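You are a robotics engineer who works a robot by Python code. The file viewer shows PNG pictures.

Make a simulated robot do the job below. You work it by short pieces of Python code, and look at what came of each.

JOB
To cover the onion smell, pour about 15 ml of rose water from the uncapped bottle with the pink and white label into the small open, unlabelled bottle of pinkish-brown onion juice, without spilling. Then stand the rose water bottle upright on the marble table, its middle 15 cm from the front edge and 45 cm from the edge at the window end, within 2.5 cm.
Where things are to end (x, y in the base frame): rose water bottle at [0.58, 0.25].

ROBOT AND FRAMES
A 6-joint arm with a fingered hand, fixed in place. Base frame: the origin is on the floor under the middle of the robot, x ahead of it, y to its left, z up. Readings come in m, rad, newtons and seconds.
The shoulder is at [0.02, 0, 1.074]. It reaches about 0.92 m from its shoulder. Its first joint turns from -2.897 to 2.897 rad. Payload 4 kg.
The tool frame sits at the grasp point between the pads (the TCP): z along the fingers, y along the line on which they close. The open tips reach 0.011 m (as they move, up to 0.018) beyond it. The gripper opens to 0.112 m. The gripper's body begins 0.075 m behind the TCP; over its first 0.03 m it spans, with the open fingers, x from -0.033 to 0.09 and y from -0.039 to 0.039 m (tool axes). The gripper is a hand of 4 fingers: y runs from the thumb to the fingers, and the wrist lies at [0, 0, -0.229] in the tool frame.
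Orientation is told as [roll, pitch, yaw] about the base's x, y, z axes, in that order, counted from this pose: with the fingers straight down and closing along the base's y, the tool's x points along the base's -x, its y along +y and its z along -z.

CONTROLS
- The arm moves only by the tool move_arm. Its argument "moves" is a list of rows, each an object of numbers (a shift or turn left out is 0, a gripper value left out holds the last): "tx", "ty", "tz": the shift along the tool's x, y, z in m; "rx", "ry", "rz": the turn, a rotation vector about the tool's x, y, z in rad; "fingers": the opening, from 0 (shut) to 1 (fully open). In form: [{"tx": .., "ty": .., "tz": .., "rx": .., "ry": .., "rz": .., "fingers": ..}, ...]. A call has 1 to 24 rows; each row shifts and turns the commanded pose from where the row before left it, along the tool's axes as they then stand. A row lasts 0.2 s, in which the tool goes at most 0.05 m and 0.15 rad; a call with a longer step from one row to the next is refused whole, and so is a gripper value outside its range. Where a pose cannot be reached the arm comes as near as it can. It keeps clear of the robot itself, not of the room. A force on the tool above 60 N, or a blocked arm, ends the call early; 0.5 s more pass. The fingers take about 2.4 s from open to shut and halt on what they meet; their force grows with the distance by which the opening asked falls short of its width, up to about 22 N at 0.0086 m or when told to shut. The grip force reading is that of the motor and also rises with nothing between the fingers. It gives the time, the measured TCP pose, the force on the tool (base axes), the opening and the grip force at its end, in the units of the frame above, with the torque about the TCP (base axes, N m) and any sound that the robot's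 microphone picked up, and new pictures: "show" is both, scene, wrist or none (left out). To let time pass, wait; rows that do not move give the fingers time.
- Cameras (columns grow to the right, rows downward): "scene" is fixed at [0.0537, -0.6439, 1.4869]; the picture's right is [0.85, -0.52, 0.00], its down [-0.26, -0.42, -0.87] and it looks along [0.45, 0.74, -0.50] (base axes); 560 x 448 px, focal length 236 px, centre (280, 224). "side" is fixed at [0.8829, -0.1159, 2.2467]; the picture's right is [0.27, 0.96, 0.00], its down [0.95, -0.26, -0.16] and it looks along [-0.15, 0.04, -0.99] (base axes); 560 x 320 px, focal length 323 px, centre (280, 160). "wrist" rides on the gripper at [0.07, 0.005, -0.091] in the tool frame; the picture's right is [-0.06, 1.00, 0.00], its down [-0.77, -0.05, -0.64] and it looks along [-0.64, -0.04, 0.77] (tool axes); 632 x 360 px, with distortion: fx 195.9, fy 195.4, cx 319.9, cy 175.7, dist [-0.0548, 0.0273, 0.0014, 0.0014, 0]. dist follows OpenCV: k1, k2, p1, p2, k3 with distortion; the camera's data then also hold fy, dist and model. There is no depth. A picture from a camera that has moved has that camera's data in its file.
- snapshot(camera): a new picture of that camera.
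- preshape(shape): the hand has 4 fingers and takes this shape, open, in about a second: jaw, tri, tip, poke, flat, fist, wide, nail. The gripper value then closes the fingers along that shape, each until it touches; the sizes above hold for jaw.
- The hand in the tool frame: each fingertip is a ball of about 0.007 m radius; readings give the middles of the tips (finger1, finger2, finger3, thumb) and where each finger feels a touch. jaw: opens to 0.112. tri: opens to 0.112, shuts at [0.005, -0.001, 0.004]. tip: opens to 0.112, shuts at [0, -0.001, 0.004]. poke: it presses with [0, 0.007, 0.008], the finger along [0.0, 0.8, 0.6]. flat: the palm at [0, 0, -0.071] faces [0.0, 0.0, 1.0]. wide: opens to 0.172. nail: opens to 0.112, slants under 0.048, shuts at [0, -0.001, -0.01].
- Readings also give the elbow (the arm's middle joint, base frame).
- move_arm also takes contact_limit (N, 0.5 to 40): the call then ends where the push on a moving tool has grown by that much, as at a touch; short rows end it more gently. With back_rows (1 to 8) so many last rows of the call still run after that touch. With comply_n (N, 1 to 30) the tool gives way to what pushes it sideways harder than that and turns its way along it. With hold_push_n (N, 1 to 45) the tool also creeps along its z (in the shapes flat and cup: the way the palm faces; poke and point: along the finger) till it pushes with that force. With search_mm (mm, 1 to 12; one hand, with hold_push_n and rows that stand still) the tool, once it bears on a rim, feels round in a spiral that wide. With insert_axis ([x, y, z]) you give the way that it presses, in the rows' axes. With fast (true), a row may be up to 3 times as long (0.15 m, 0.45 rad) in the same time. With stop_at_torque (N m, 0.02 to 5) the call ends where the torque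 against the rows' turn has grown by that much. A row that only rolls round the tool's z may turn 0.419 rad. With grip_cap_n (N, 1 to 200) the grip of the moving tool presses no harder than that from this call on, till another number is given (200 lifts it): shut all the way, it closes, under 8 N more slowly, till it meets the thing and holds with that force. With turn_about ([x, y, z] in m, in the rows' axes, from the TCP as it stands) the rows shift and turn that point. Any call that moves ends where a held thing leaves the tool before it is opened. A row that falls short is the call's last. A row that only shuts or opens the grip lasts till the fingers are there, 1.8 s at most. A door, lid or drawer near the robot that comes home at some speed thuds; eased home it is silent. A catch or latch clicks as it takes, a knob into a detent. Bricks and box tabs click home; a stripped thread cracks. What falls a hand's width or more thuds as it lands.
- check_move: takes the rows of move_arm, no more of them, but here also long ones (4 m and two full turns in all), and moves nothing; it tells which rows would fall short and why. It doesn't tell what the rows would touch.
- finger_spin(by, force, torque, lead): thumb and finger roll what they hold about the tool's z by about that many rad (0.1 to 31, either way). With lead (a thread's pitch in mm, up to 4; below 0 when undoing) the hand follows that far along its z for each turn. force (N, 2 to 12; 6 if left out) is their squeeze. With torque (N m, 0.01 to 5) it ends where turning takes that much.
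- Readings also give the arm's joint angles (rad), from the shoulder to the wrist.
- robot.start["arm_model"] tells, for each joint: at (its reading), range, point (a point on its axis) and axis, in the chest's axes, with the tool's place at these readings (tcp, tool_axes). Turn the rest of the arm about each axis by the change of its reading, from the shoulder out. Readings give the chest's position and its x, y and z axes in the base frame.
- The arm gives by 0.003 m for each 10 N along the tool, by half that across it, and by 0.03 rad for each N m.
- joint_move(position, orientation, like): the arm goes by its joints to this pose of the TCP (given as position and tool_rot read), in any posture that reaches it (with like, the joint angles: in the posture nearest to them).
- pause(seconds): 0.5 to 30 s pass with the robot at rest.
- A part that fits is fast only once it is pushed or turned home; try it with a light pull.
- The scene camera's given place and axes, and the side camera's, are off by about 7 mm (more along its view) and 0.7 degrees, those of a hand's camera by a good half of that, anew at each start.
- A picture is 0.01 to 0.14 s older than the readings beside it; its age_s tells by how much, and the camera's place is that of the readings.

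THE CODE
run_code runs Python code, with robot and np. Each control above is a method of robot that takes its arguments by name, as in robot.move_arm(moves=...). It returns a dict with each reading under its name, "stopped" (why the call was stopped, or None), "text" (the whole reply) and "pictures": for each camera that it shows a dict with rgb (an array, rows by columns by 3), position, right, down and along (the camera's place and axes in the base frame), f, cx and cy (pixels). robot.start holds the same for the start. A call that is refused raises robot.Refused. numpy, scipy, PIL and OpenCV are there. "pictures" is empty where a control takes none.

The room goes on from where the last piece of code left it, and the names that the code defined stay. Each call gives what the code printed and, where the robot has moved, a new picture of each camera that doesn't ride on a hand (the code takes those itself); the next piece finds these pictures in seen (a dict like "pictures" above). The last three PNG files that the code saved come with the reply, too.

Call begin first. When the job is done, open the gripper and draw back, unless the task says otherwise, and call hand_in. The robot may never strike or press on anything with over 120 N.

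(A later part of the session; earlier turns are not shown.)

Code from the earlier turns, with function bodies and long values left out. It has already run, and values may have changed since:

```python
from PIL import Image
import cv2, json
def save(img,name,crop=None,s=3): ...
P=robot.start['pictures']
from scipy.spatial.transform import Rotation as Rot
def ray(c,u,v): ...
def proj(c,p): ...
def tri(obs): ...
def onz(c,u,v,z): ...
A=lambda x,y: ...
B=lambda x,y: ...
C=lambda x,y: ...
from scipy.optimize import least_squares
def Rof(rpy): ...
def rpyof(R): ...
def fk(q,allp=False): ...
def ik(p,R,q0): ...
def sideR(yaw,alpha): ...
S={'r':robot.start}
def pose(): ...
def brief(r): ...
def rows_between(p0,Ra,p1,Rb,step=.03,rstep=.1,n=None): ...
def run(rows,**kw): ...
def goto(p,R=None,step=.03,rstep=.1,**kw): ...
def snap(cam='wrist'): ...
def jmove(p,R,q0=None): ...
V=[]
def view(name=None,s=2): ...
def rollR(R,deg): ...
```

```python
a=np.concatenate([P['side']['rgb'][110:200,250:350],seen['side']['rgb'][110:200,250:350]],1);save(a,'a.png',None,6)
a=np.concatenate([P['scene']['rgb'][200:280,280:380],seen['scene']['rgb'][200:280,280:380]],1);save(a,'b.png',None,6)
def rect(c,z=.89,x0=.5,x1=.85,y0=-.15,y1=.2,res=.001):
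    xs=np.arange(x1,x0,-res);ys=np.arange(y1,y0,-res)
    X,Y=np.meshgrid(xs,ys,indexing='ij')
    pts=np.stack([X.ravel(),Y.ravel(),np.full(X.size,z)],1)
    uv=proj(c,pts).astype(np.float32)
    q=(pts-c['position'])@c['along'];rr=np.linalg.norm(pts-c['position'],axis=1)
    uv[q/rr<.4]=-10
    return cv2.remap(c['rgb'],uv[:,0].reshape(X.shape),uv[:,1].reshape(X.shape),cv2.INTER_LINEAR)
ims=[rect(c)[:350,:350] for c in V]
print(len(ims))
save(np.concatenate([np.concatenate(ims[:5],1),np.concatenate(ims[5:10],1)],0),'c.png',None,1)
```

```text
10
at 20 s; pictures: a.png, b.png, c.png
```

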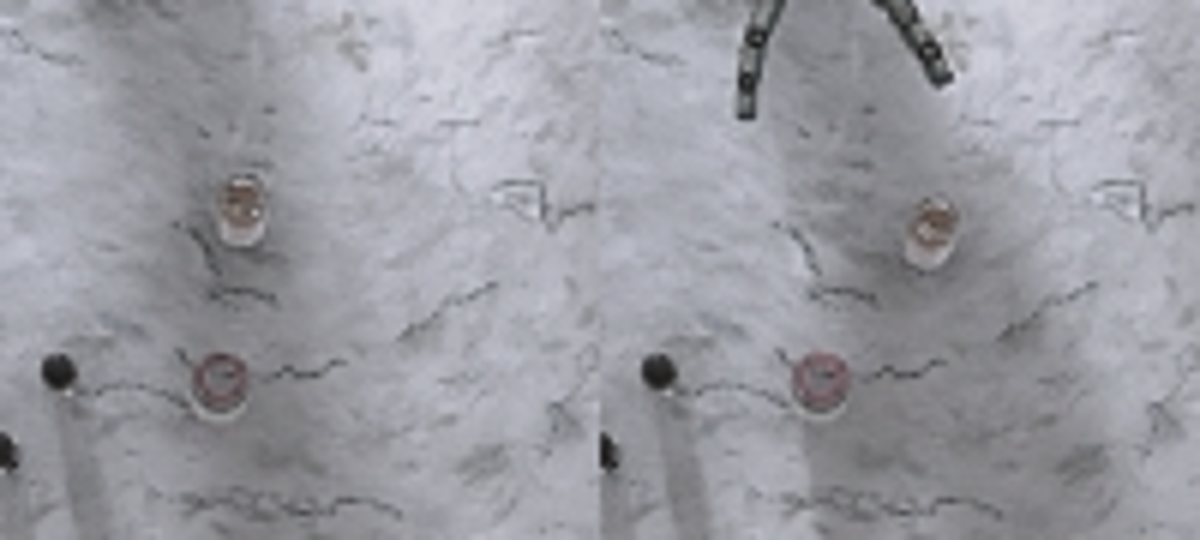

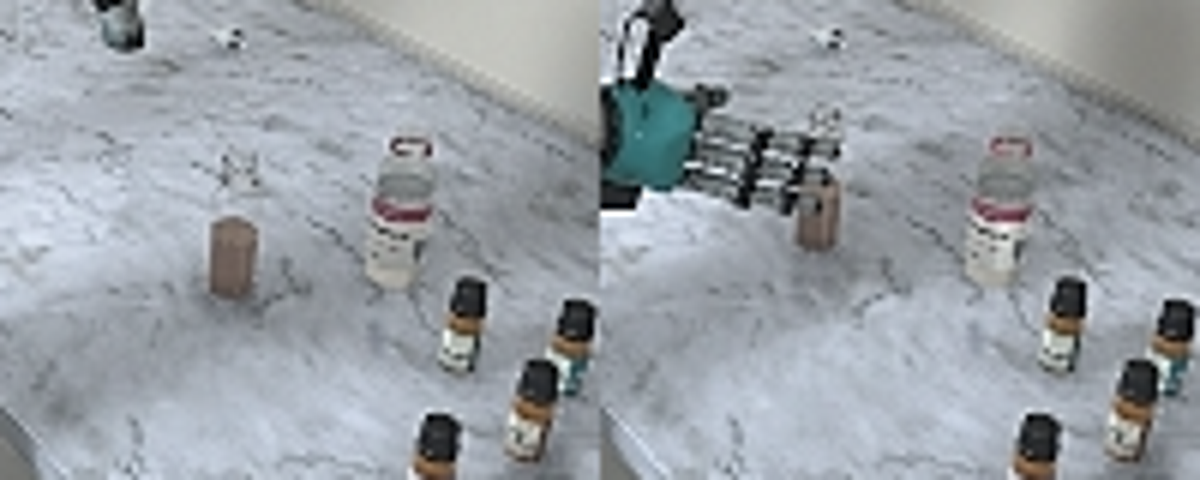

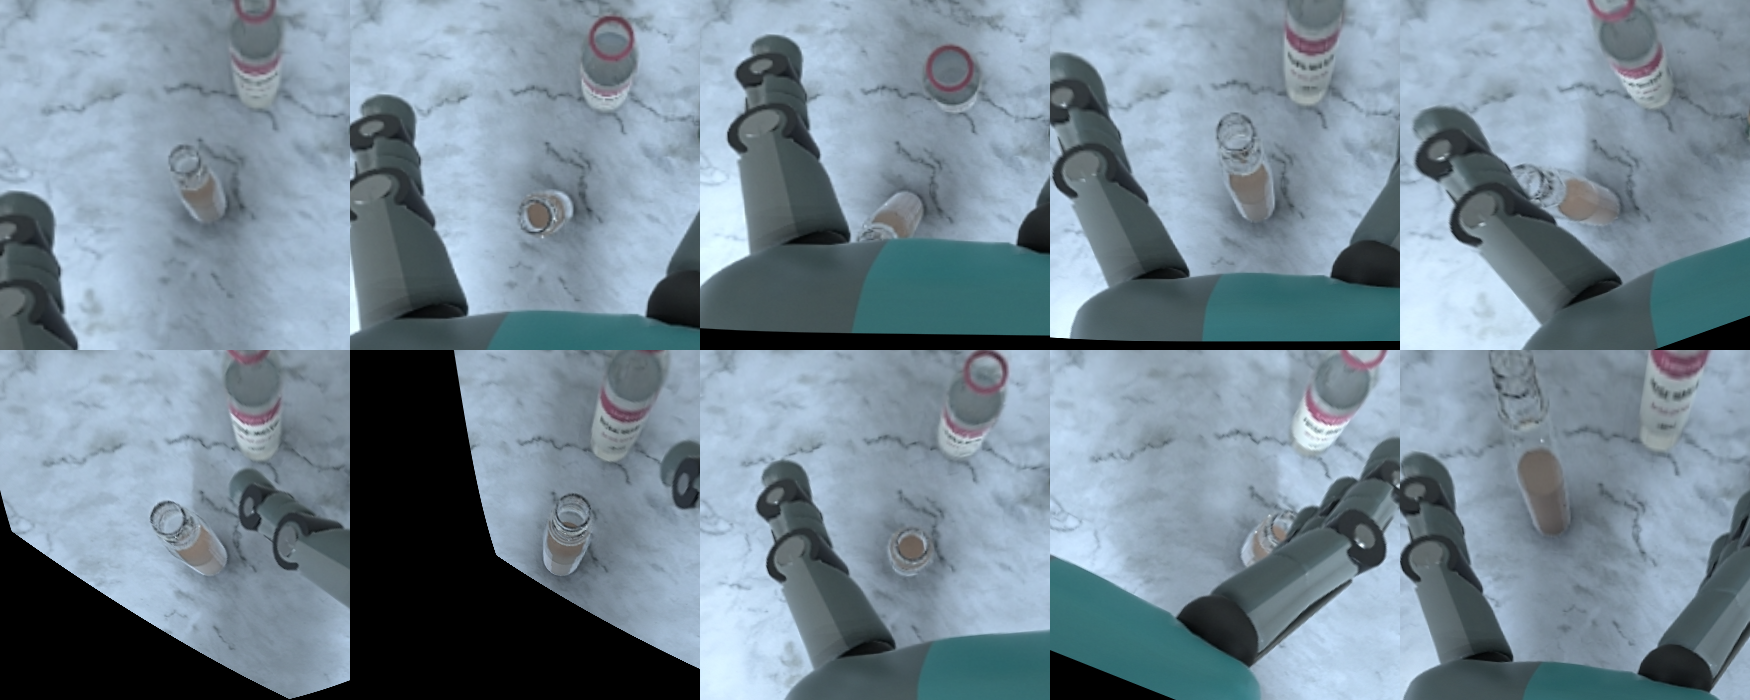

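```python
# hand mask
st=np.stack([c['rgb'].astype(float) for c in V])
hm=np.zeros((360,632),np.uint8)
for poly in ([(395,310),(460,310),(480,460),(520,570),(735,570),(755,510),(790,420),(795,300),(820,228),(885,228),(915,270),(945,345),(925,420),(895,595),(960,650),(1000,720),(255,720),(310,635),(368,595),(355,430),(370,345)],):
    cv2.fillPoly(hm,[(np.array(poly)/2).astype(np.int32)],1)
hm=cv2.dilate(hm,np.ones((5,5),np.uint8))
X0,X1,Y0,Y1,RES=.45,1.0,-.45,.45,.0015
xs=np.arange(X0,X1,RES);ys=np.arange(Y0,Y1,RES);GX,GY=np.meshgrid(xs,ys,indexing='ij')
def rect2(c,z):
    pts=np.stack([GX.ravel(),GY.ravel(),np.full(GX.size,z)],1)
    uv=proj(c,pts).astype(np.float32)
    q=(pts-c['position'])@c['along'];rr=np.linalg.norm(pts-c['position'],axis=1)
    uv[q/rr<.45]=-10
    mu,mv=uv[:,0].reshape(GX.shape),uv[:,1].reshape(GX.shape)
    g=cv2.remap(cv2.cvtColor(c['rgb'],cv2.COLOR_RGB2GRAY).astype(np.float32),mu,mv,cv2.INTER_CUBIC)
    m=cv2.remap((1-hm).astype(np.float32),mu,mv,cv2.INTER_LINEAR)>.99
    m&=(rr.reshape(GX.shape)<.5)
    g=cv2.GaussianBlur(g,(0,0),.8)-cv2.GaussianBlur(g,(0,0),6)
    return g,m
def matches(cs,z):
    RI=[rect2(c,z) for c in cs];M=[];h=14;s=7
    for i in range(len(cs)):
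        for j in range(i+1,len(cs)):
            (g1,m1),(g2,m2)=RI[i],RI[j]
            for a in range(h+s,len(xs)-h-s,24):
                for b in range(h+s,len(ys)-h-s,24):
                    if not(m1[a-h:a+h+1,b-h:b+h+1].all() and m2[a-h-s:a+h+s+1,b-h-s:b+h+s+1].all()):continue
                    t=g1[a-h:a+h+1,b-h:b+h+1]
                    cc=cv2.matchTemplate(g2[a-h-s:a+h+s+1,b-h-s:b+h+s+1],t,cv2.TM_CCOEFF_NORMED)
                    k=np.unravel_index(cc.argmax(),cc.shape)
                    if cc.max()<.85 or min(k)==0 or max(k)==2*s:continue
                    f=lambda l,c,r:(l-r)/(2*(l-2*c+r))
                    da=k[0]-s+f(cc[k[0]-1,k[1]],cc[k],cc[k[0]+1,k[1]]);db=k[1]-s+f(cc[k[0],k[1]-1],cc[k],cc[k[0],k[1]+1])
                    p1=np.array([xs[a],ys[b],z]);p2=p1+[da*RES,db*RES,0]
                    def loc(c,p):
                        d=p-c['position'];d=np.array([d@c['right'],d@c['down'],d@c['along']]);return d/np.linalg.norm(d)
                    M.append((i,j,loc(cs[i],p1),loc(cs[j],p2)))
    return M
M=matches(V,.89);print(len(M))
def camR(c): 
    U,_,Vt=np.linalg.svd(np.stack([c['right'],c['down'],c['along']],1));return U@Vt
def corr(c,x,e=np.zeros(6)):
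    Rc=camR(c);d=dict(c);Rn=Rot.from_rotvec(e[3:]).as_matrix()@Rc@Rot.from_rotvec(x[3:6]).as_matrix()
    d['position']=c['position']+Rc@x[:3]+e[:3];d['right'],d['down'],d['along']=Rn.T
    return d
I=np.array([m[0] for m in M]);J=np.array([m[1] for m in M]);D1=np.array([m[2] for m in M]);D2=np.array([m[3] for m in M])
def res(x):
    cs=[corr(c,x,x[7+6*k:13+6*k]) for k,c in enumerate(V)]
    Ps=np.array([c['position'] for c in cs]);Rs=np.array([np.stack([c['right'],c['down'],c['along']],1) for c in cs])
    def g(I,D):
        d=np.einsum('nij,nj->ni',Rs[I],D);return Ps[I]+d*((x[6]-Ps[I][:,2])/d[:,2])[:,None]
    e=(g(I,D1)-g(J,D2))[:,:2].ravel()/.0007
    e=np.sign(e)*np.sqrt(2*(np.sqrt(1+e*e)-1))
    return np.r_[e,x[:3]/.004,x[3:6]/.007,(x[7:].reshape(-1,6)/np.array([.0004]*3+[.002]*3)).ravel()]
x0=np.zeros(7+6*len(V));x0[6]=.89
sol=least_squares(res,x0,x_scale=.001);XC=sol.x
print(XC[:7],np.degrees(XC[3:6]));print(XC[7:].reshape(-1,6));print(np.median(abs(res(x0)[:2*len(M)])),np.median(abs(sol.fun[:2*len(M)])))
print(np.sqrt(np.diag(np.linalg.inv(sol.jac.T@sol.jac)))[:7])
```

```text
1091
[ 0.0051  0.0005 -0.0019  0.0005  0.0027 -0.0084  0.9004] [ 0.0282  0.1546 -0.484 ]
[[-0.0002  0.0003  0.0005  0.0019 -0.0009  0.0006]
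 [ 0.0006 -0.0007  0.0002 -0.002  -0.0009 -0.0006]
 [-0.0006  0.0005  0.     -0.0004  0.0006  0.0016]
 [-0.0001  0.0002  0.0006  0.0003 -0.0004 -0.0012]
 [ 0.     -0.0004 -0.0005 -0.0001  0.0022  0.0005]
 [-0.      0.0006 -0.0002  0.0018  0.0011  0.0029]
 [-0.0001 -0.0003  0.0002 -0.003  -0.0021  0.    ]
 [-0.0001 -0.      0.0002  0.0002  0.0005 -0.0005]
 [ 0.0003 -0.0002 -0.001  -0.0007 -0.0008 -0.0005]
 [ 0.0003  0.0001  0.0001  0.0013  0.0008 -0.0012]]
2.487891263681365 0.20295891881672387
[0.0004 0.0006 0.001  0.0009 0.0009 0.0014 0.0006]
at 20 s; pictures: none, as the robot has not moved
```

```python
ZT=.900
VC=[corr(c,XC,XC[7+6*k:13+6*k]) for k,c in enumerate(V)]
def zoom(c,p,half=40,s=6,curves=(),hv=None):
    hv=hv or half
    u,v=np.round(proj(c,p)[0]).astype(int)
    pad=200;a=np.pad(c['rgb'],((pad,pad),(pad,pad),(0,0)))[v-hv+pad:v+hv+pad,u-half+pad:u+half+pad]
    a=cv2.resize(a,None,fx=s,fy=s,interpolation=cv2.INTER_CUBIC)
    for pts,col in curves:
        uv=(proj(c,pts)-[u-half,v-hv]+.5)*s-.5
        for w in uv: cv2.circle(a,tuple(int(round(t)) for t in w),1,col,-1)
    cv2.putText(a,f'{u-half},{v-hv}',(3,14),0,.5,(255,255,0),1)
    return a
def circ(c,r,n=24,R=np.eye(3)):
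    t=np.linspace(0,2*np.pi,n,endpoint=False);return np.array(c)+(R@np.stack([r*np.cos(t),r*np.sin(t),0*t])).T
def grid(ims,n,name):
    while len(ims)%n: ims=ims+[ims[0]*0]
    Image.fromarray(np.concatenate([np.concatenate(ims[i:i+n],1) for i in range(0,len(ims),n)],0)).save(name)
grid([zoom(VC[k],[.748,-.06,.965],50,5) for k in (1,2,3,5,6,9)],3,'a.png')
grid([zoom(VC[9],[.675,.045,.95],50,9),zoom(VC[9],[.748,-.06,.96],50,9)],2,'b.png')
```

```text
at 20 s; pictures: a.png, b.png
```

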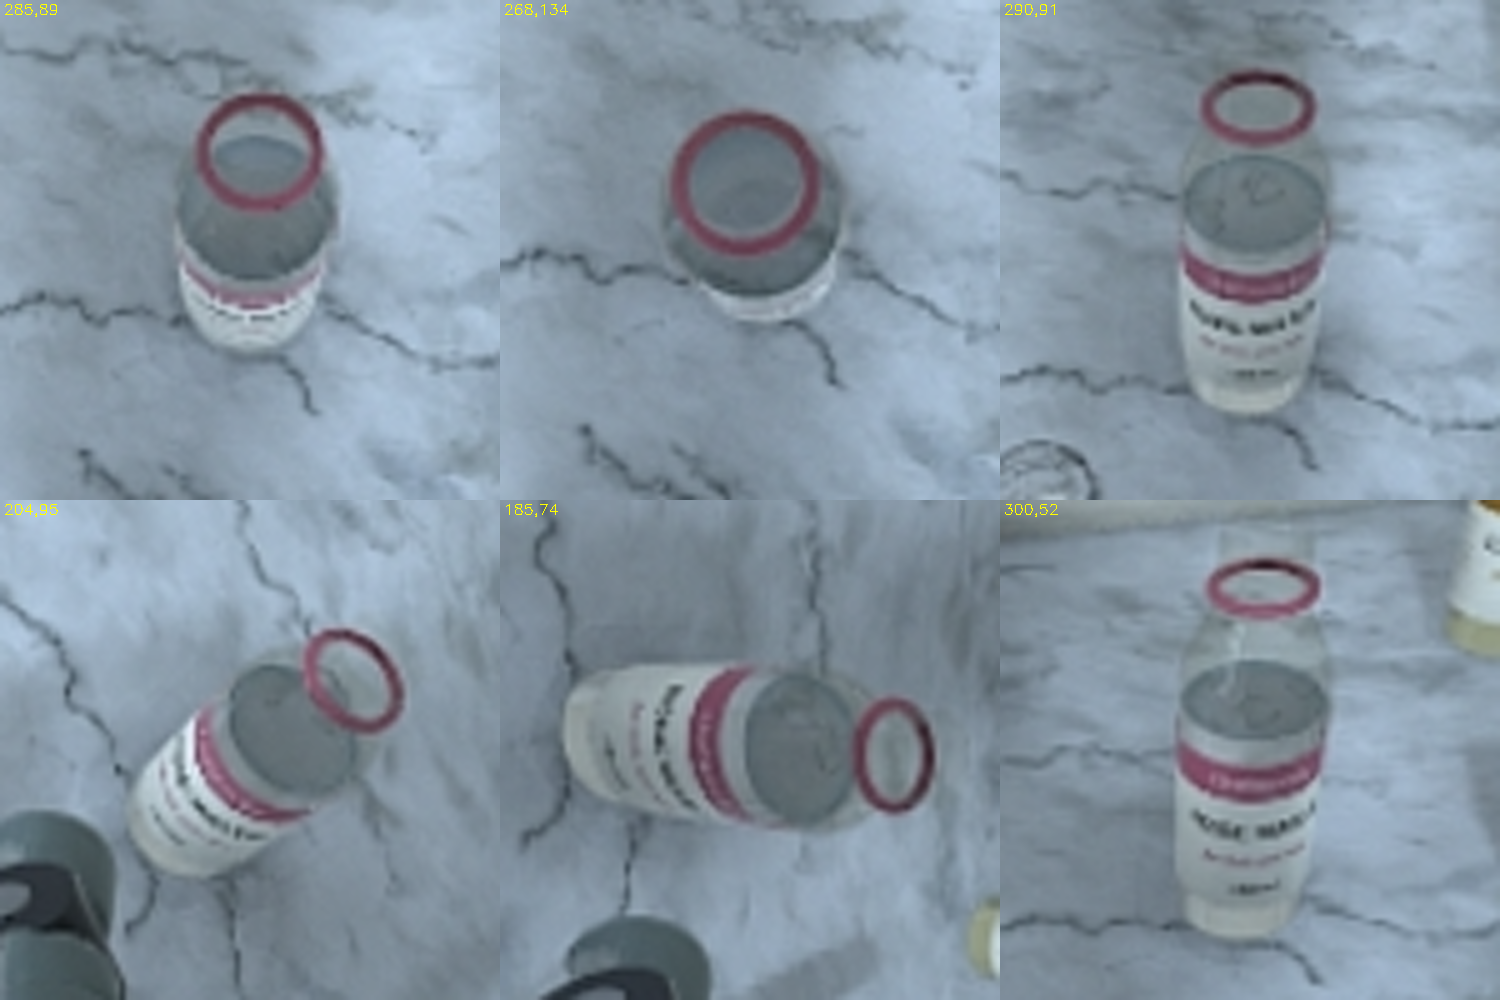

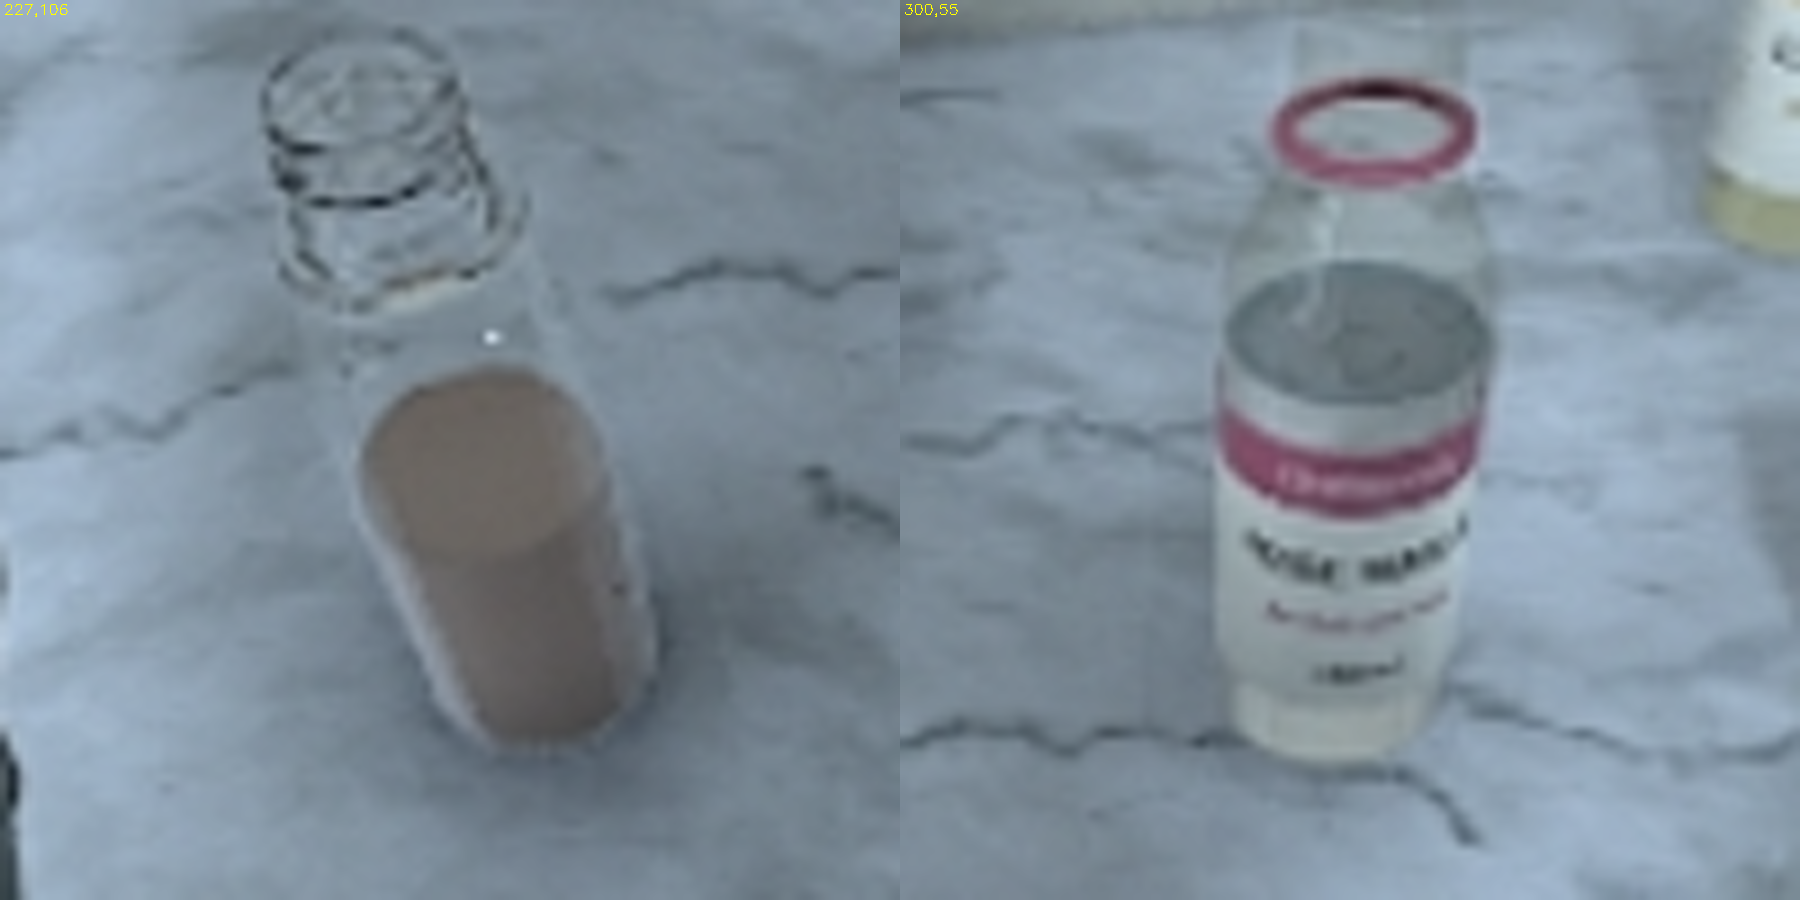

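```python
def Z(k,o,x,y,s,cs=None): return ((cs or VC)[k],o[0]+(x+.5)/s-.5,o[1]+(y+.5)/s-.5)
ring,e=tri([Z(1,(285,89),260,152,5),Z(2,(268,134),246,183,5),Z(3,(290,91),258,107,5),Z(5,(204,95),353,181,5),Z(6,(185,74),394,256,5),Z(9,(300,52),263,88,5)]);print('ring',ring,e)
lv,e=tri([Z(3,(290,91),255,204,5),Z(5,(204,95),292,230,5),Z(6,(185,74),302,248,5),Z(9,(300,52),254,199,5)]);print('level',lv,e)
F=lambda k,x,y:(VC[k],x/2-.5,y/2-.5)
om,e=tri([F(0,575,277),F(1,593,446),F(3,595,380),F(5,306,265),F(6,293,212)]);print('old onion mouth',om,e)
o=Z(9,(227,106),360,92,9);print(onz(*o,om[2]))
grid([zoom(VC[k],om-[0,0,.03],60,4,[(circ(om,.0115),(255,0,0))]) for k in (0,1,3,5,6,7)],3,'a.png')
```

```text
ring [ 0.7553 -0.0612  1.008 ] [0.0002, 0.0003, 0.0001, 0.0002, 0.0006, 0.0002]
level [ 0.7551 -0.061   0.9766] [0.0006, 0.0001, 0.0007, 0.0005]
old onion mouth [ 0.6423 -0.0132  1.0108] [0.0005, 0.0013, 0.0001, 0.0012, 0.0004]
[0.6749 0.0414 1.0108]
at 20 s; pictures: a.png
```

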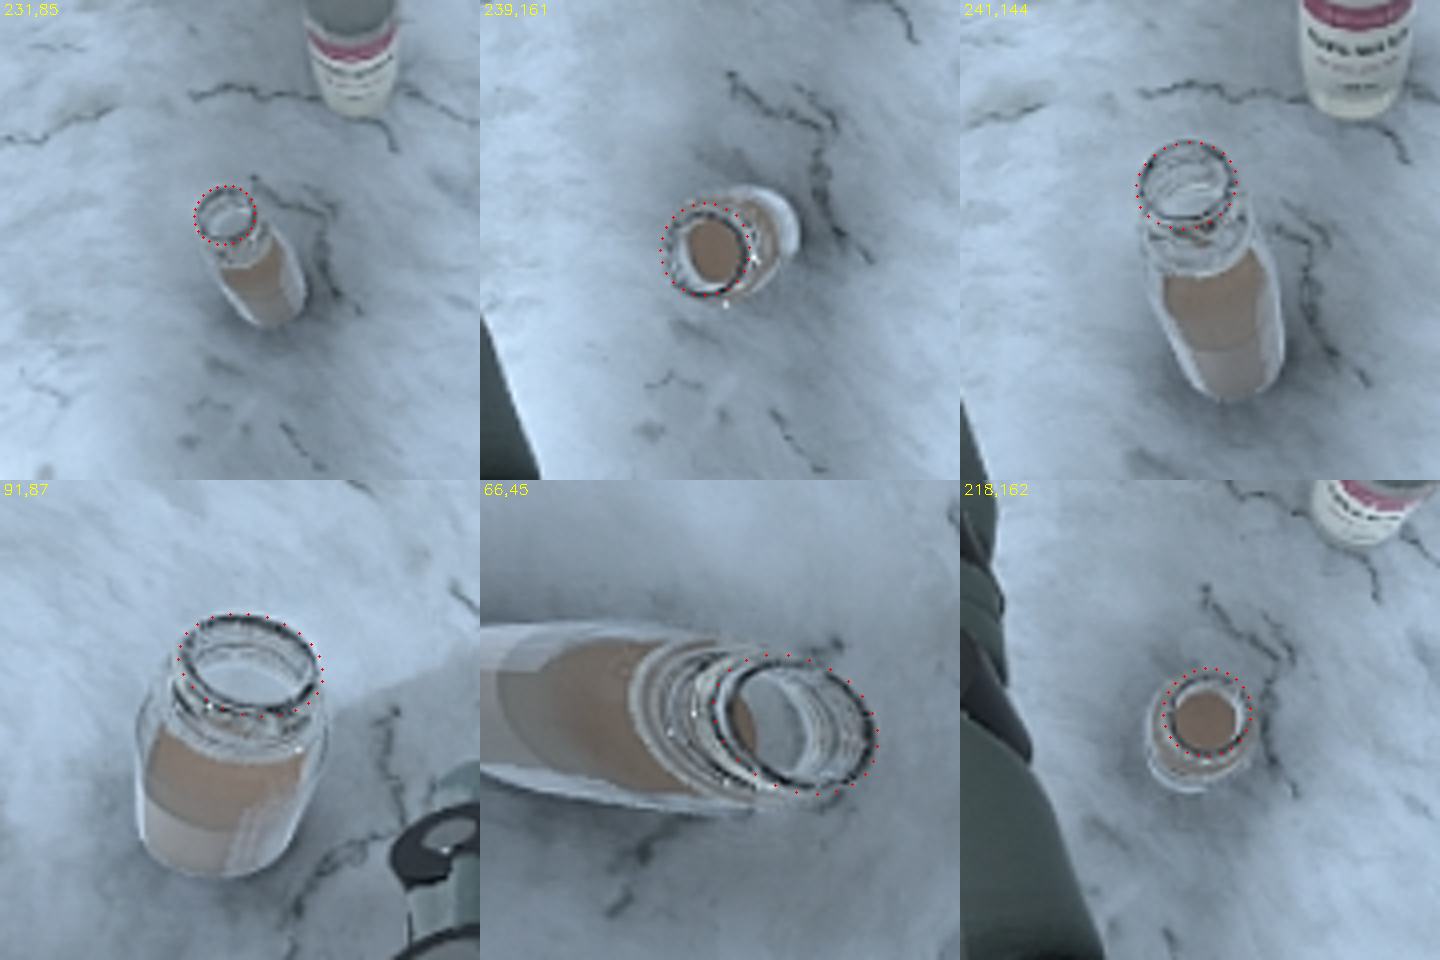

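```python
def viewc():
    c=view();d=corr(c,XC);VC.append(d);return d
ON=np.array([.675,.0414,1.011])
for p,R in [((.60,.04,1.0),sideR(3,12)),((.645,.04,.975),sideR(3,10))]:
    print(ik(np.array(p),R,S['r']['joint angles']))
goto((.58,.038,1.02),sideR(3,12));c1=viewc()
save(c1['rgb'],'a.png',None,2)
```

```text
(array([-0.1322,  0.724 ,  0.    ,  2.3015,  0.2392, -1.2359,  1.8139]), 6.708805358196672e-11)
(array([-0.0972,  0.8412,  0.    ,  2.1353,  0.1314, -1.2284,  1.7025]), 1.626973977384888e-10)
err [0.0004 0.0008 0.0003] [ 0.0967  0.2543 -0.2273]
at 20 s; pictures: scene, side, a.png
```

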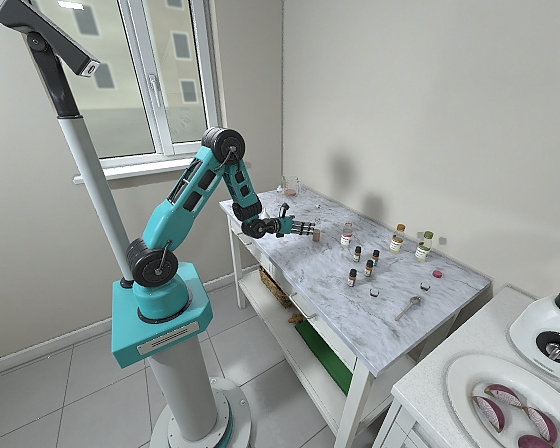

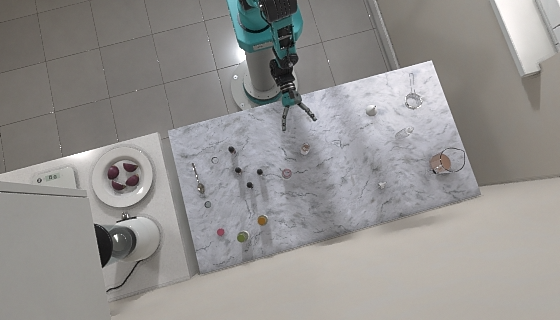

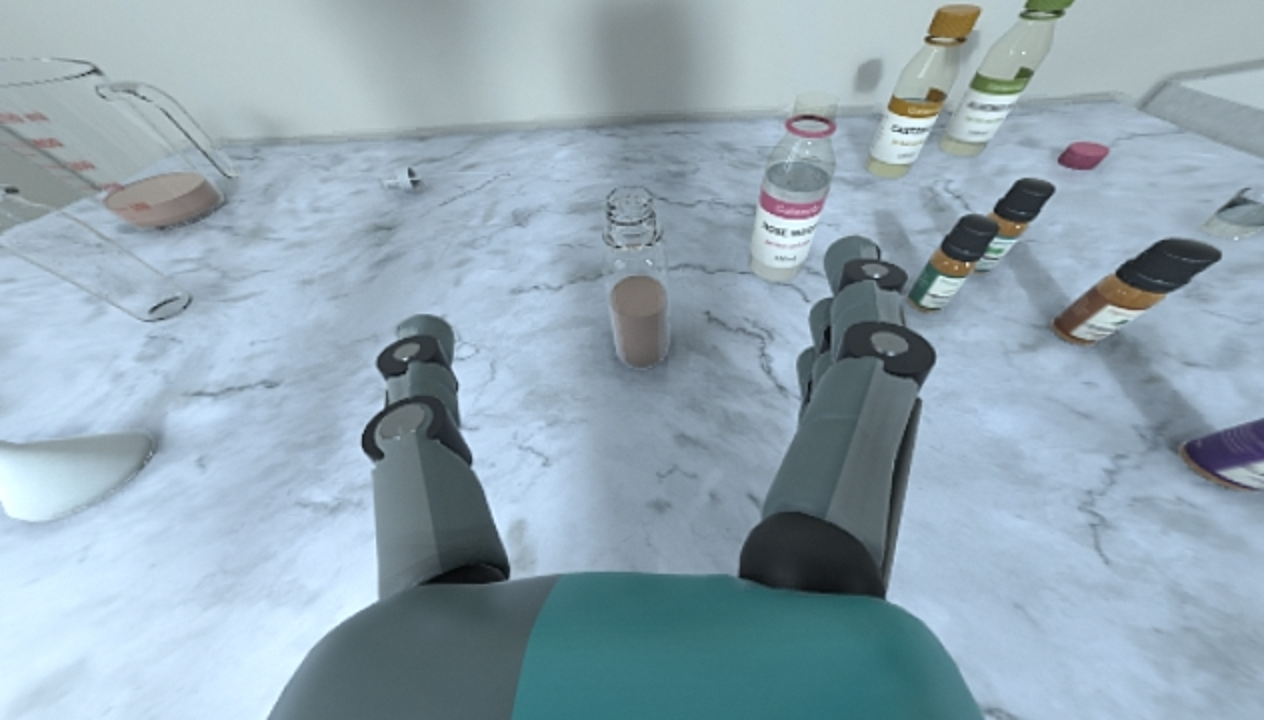

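```python
goto((.64,.041,.985),sideR(3,10));c2=viewc()
goto((.675,.041,.98),sideR(3,10));c3=viewc()
goto((.675,.041,1.07),sideR(3,15));goto((.70,.041,1.07),sideR(3,35));c4=viewc()
grid([zoom(c,ON-[0,0,.04],40,6,[(circ(ON,.011),(255,0,0))],hv=80) for c in (c2,c3,c4)],3,'a.png')
save(c2['rgb'],'b.png',None,2);save(c3['rgb'],'c.png',None,2)
```

```text
err [ 0.0007 -0.0007 -0.0007] [ 0.3686 -0.0295  0.0386]
err [-0.0017 -0.0004  0.0013] [-0.3185 -0.2374  0.2715]
err [ 0.0006  0.0025 -0.0007] [ 0.0768 -0.0536  0.1182]
err [-0.0003 -0.0014  0.0008] [ 0.1231  0.1744 -0.0283]
at 25 s; pictures: scene, side, a.png, b.png, c.png
```

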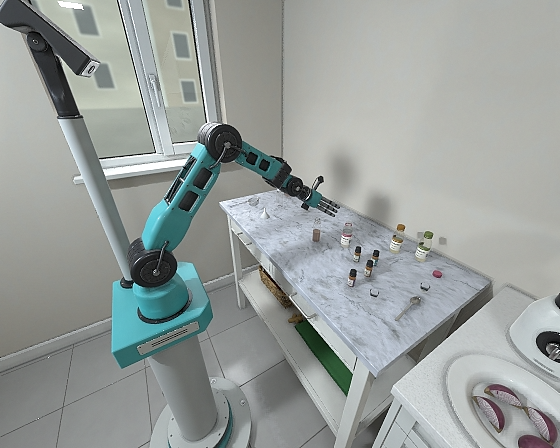

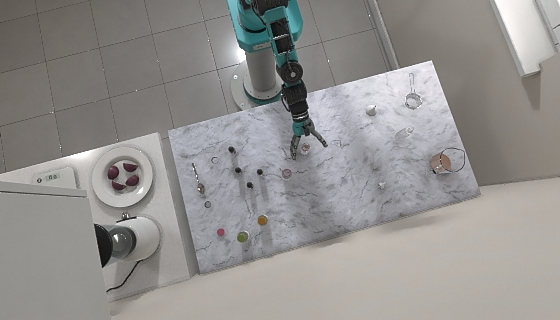

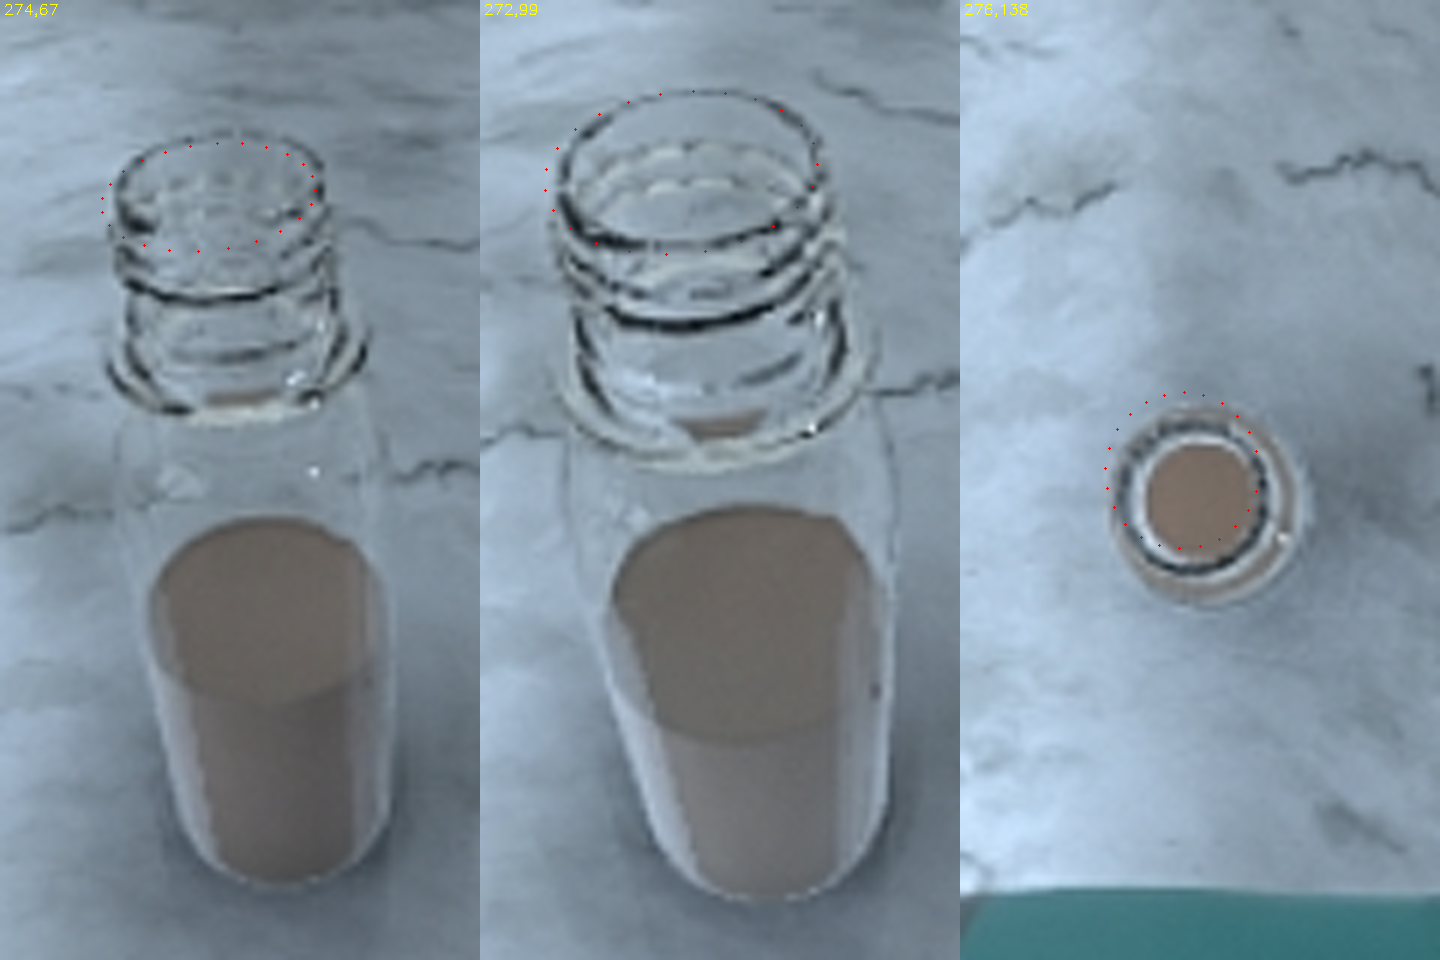

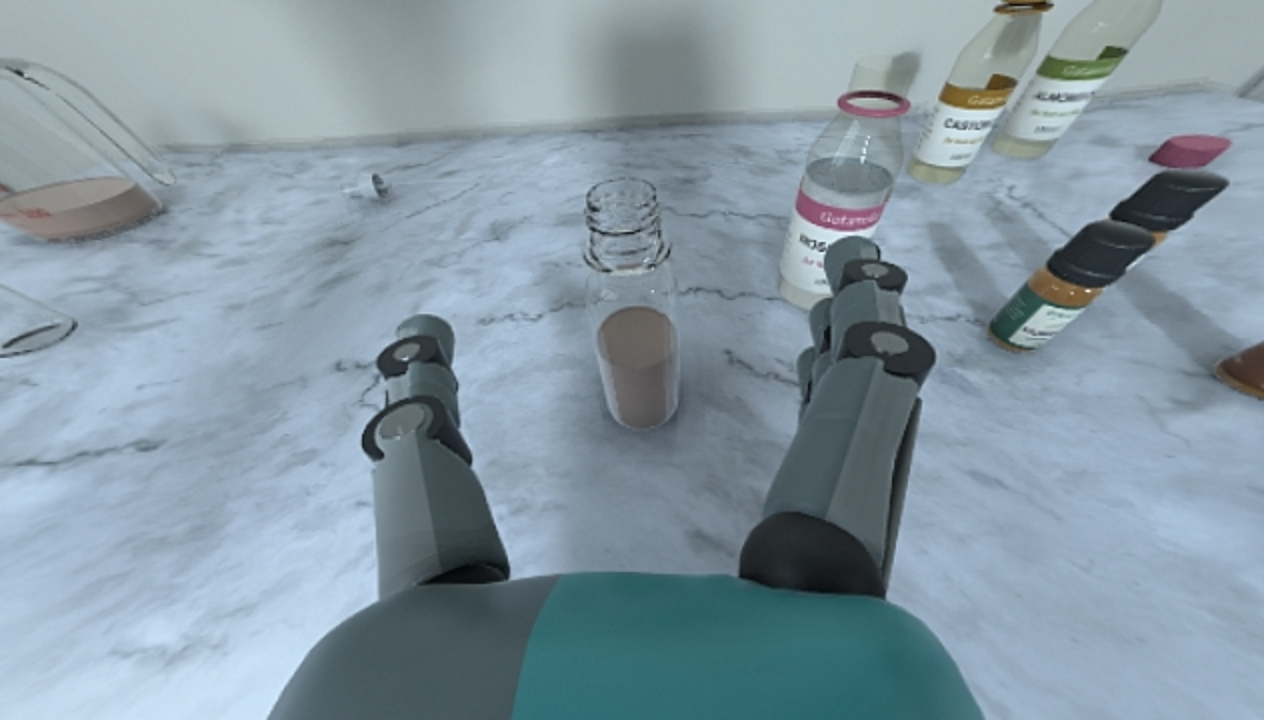

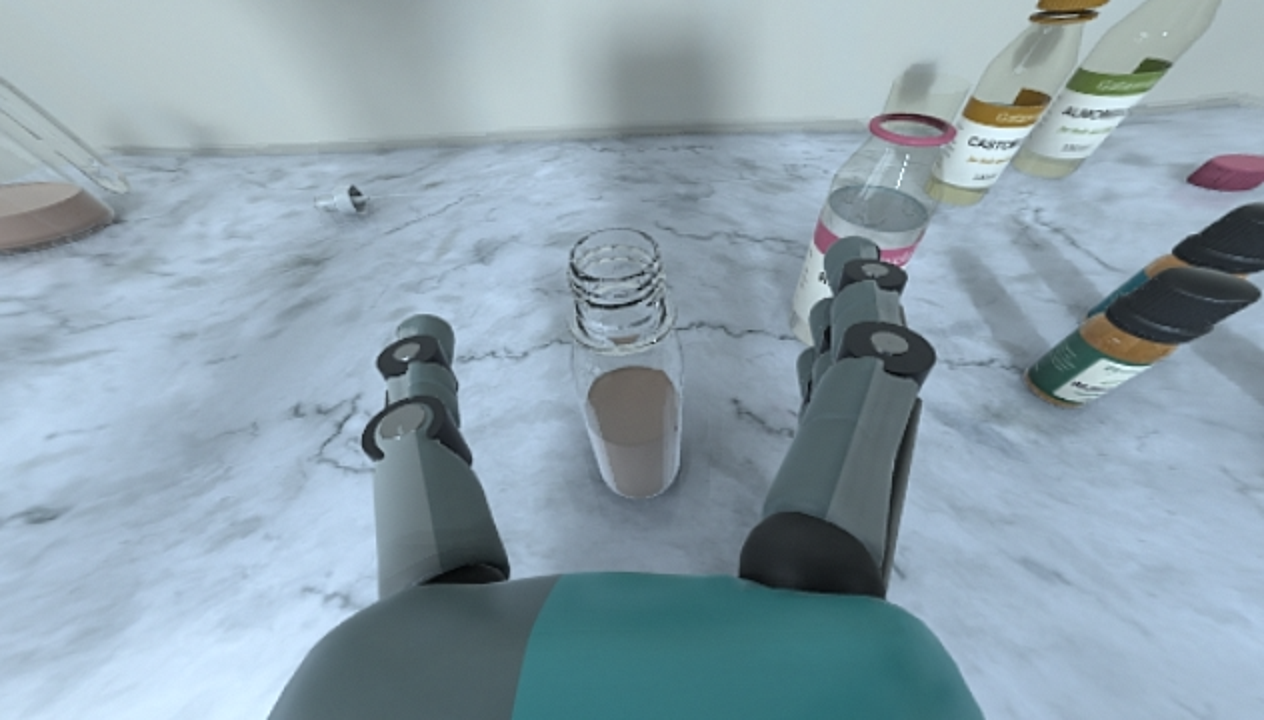

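```python
RB=np.array([.7553,-.0612])
goto((.66,-.02,1.10),sideR(0,20))
goto((.66,-.06,1.06),sideR(-2,12));d1=viewc()
goto((.68,-.06,1.0),sideR(-2,12));d2=viewc()
save(d2['rgb'],'b.png',None,2)
brief(S['r'])
```

```text
err [-0.0008 -0.0001 -0.0018] [-0.2523 -0.2456 -0.2654]
err [0.0016 0.0018 0.0001] [ 0.1915  0.0123 -0.0021]
err [-0.0001 -0.0008  0.0011] [ 0.1266 -0.0994 -0.053 ]
{'time': 28.9, 'position': [0.6799, -0.0608, 1.0011], 'tool_rot': [-0.011, 1.363, 3.095], 'wrist_force': [0.2, 0.1, 0.6], 'ft_torque': [-0.02, 0.02, -0.02], 'grip_width': 0.1121, 'grip_force': 0.0, 'joint angles': [0.162, 0.799, 0.0, 2.004, -0.237, -1.009, 1.344], 'stopped': None}
at 29 s; pictures: scene, side, b.png
```

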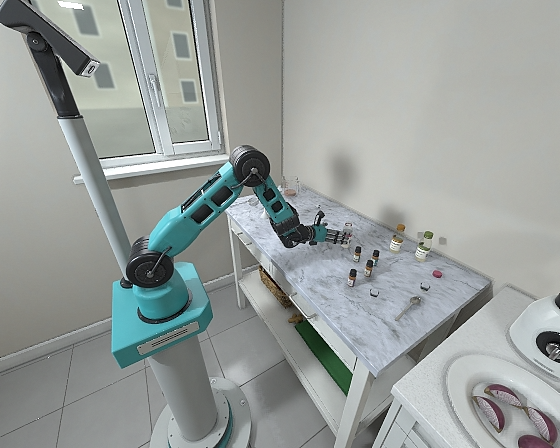

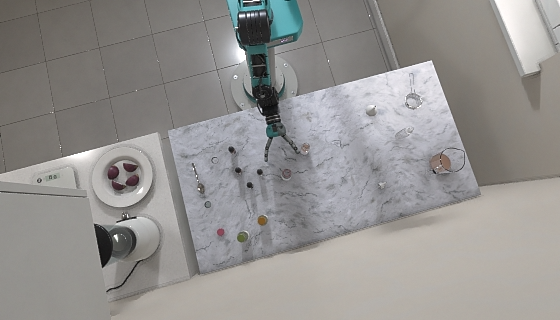

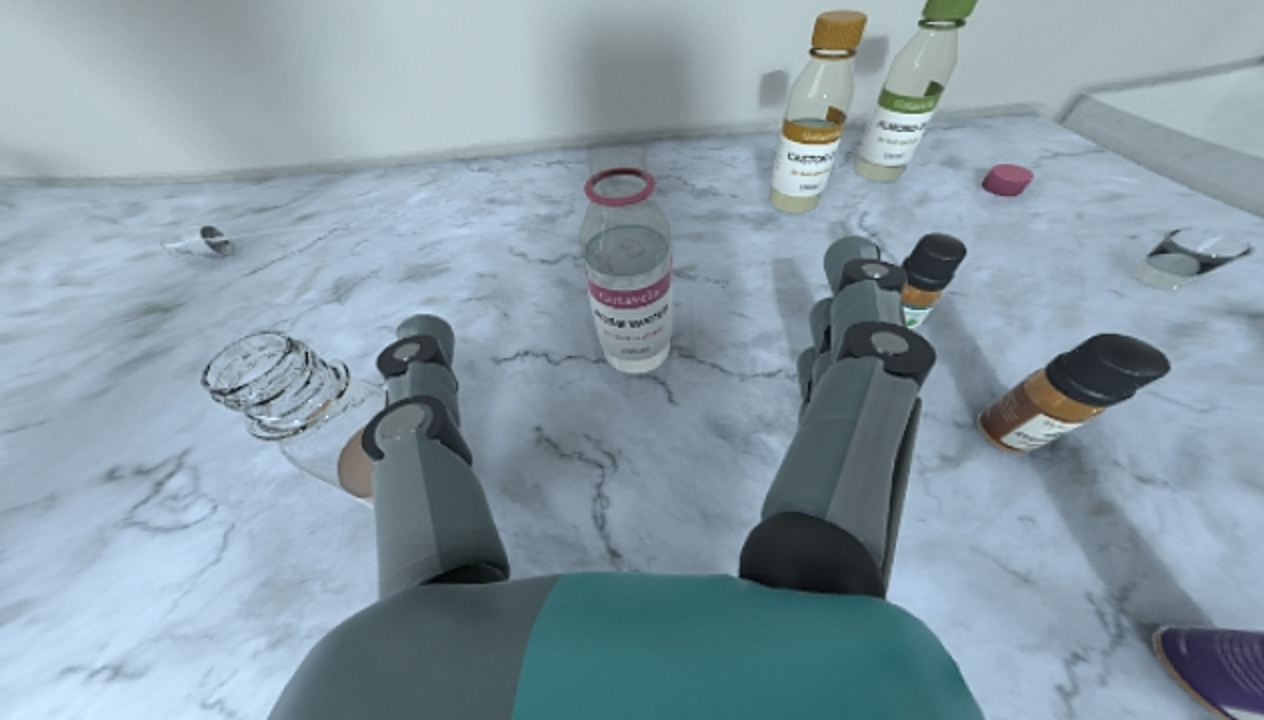

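```python
goto((.72,-.0605,.985),sideR(-2,12),step=.015);d3=viewc()
goto((.735,-.0605,.958),sideR(-2,12),step=.015);d4=viewc()
brief(S['r'])
def bundle():
    global M,I,J,D1,D2,XC,VC
    cs=[corr(c,XC) for c in V]
    M=matches(cs,ZT)
    I=np.array([m[0] for m in M]);J=np.array([m[1] for m in M]);D1=np.array([m[2] for m in M]);D2=np.array([m[3] for m in M])
    x0=np.zeros(7+6*len(V));x0[:7]=XC[:7]
    sol=least_squares(res,x0,x_scale=.001);XC=sol.x
    print(len(M),XC[:7],np.median(abs(sol.fun[:2*len(M)])));print(XC[7:].reshape(-1,6)[10:])
    VC=[corr(c,XC,XC[7+6*k:13+6*k]) for k,c in enumerate(V)]
bundle()
save(d4['rgb'],'b.png',None,2)
def prof(c0,pts): return [(circ([c0[0],c0[1],ZT+h],r,20),(255,0,0)) for h,r in pts]
grid([zoom(VC[k],[*RB,.975],42,6,hv=90) for k in (11,16,17)],3,'a.png')
```

```text
err [-0.0001 -0.0011  0.0023] [-0.2571  0.3705 -0.0109]
err [ 0.      0.0008 -0.0025] [ 0.1975 -0.1027  0.0542]
{'time': 31.0, 'position': [0.735, -0.0597, 0.9555], 'tool_rot': [-0.017, 1.363, 3.091], 'wrist_force': [0.4, 0.4, -0.3], 'ft_torque': [0.02, 0.01, 0.01], 'grip_width': 0.1121, 'grip_force': 0.0, 'joint angles': [0.131, 0.965, 0.0, 1.77, -0.162, -0.948, 1.422], 'stopped': None}
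3880 [ 0.0049  0.0002 -0.0013 -0.0001  0.0026 -0.0079  0.9008] 0.18902119292430683
[[ 0.0007 -0.0001 -0.0002 -0.0005 -0.001  -0.0022]
 [-0.0005  0.0005 -0.0002 -0.0004 -0.0013  0.0002]
 [-0.0001 -0.      0.0003  0.0012 -0.0004  0.0009]
 [ 0.0004  0.0003 -0.0001  0.0015 -0.0001  0.0003]
 [-0.0004  0.0006 -0.0003  0.0006  0.0013  0.0008]
 [-0.0001  0.0002  0.0005 -0.0004  0.0018  0.    ]
 [ 0.0004  0.0008  0.0008  0.0005  0.001  -0.0005]
 [-0.0005 -0.0003 -0.0002  0.0004  0.0014  0.0009]]
at 31 s; pictures: scene, side, b.png, a.png
```

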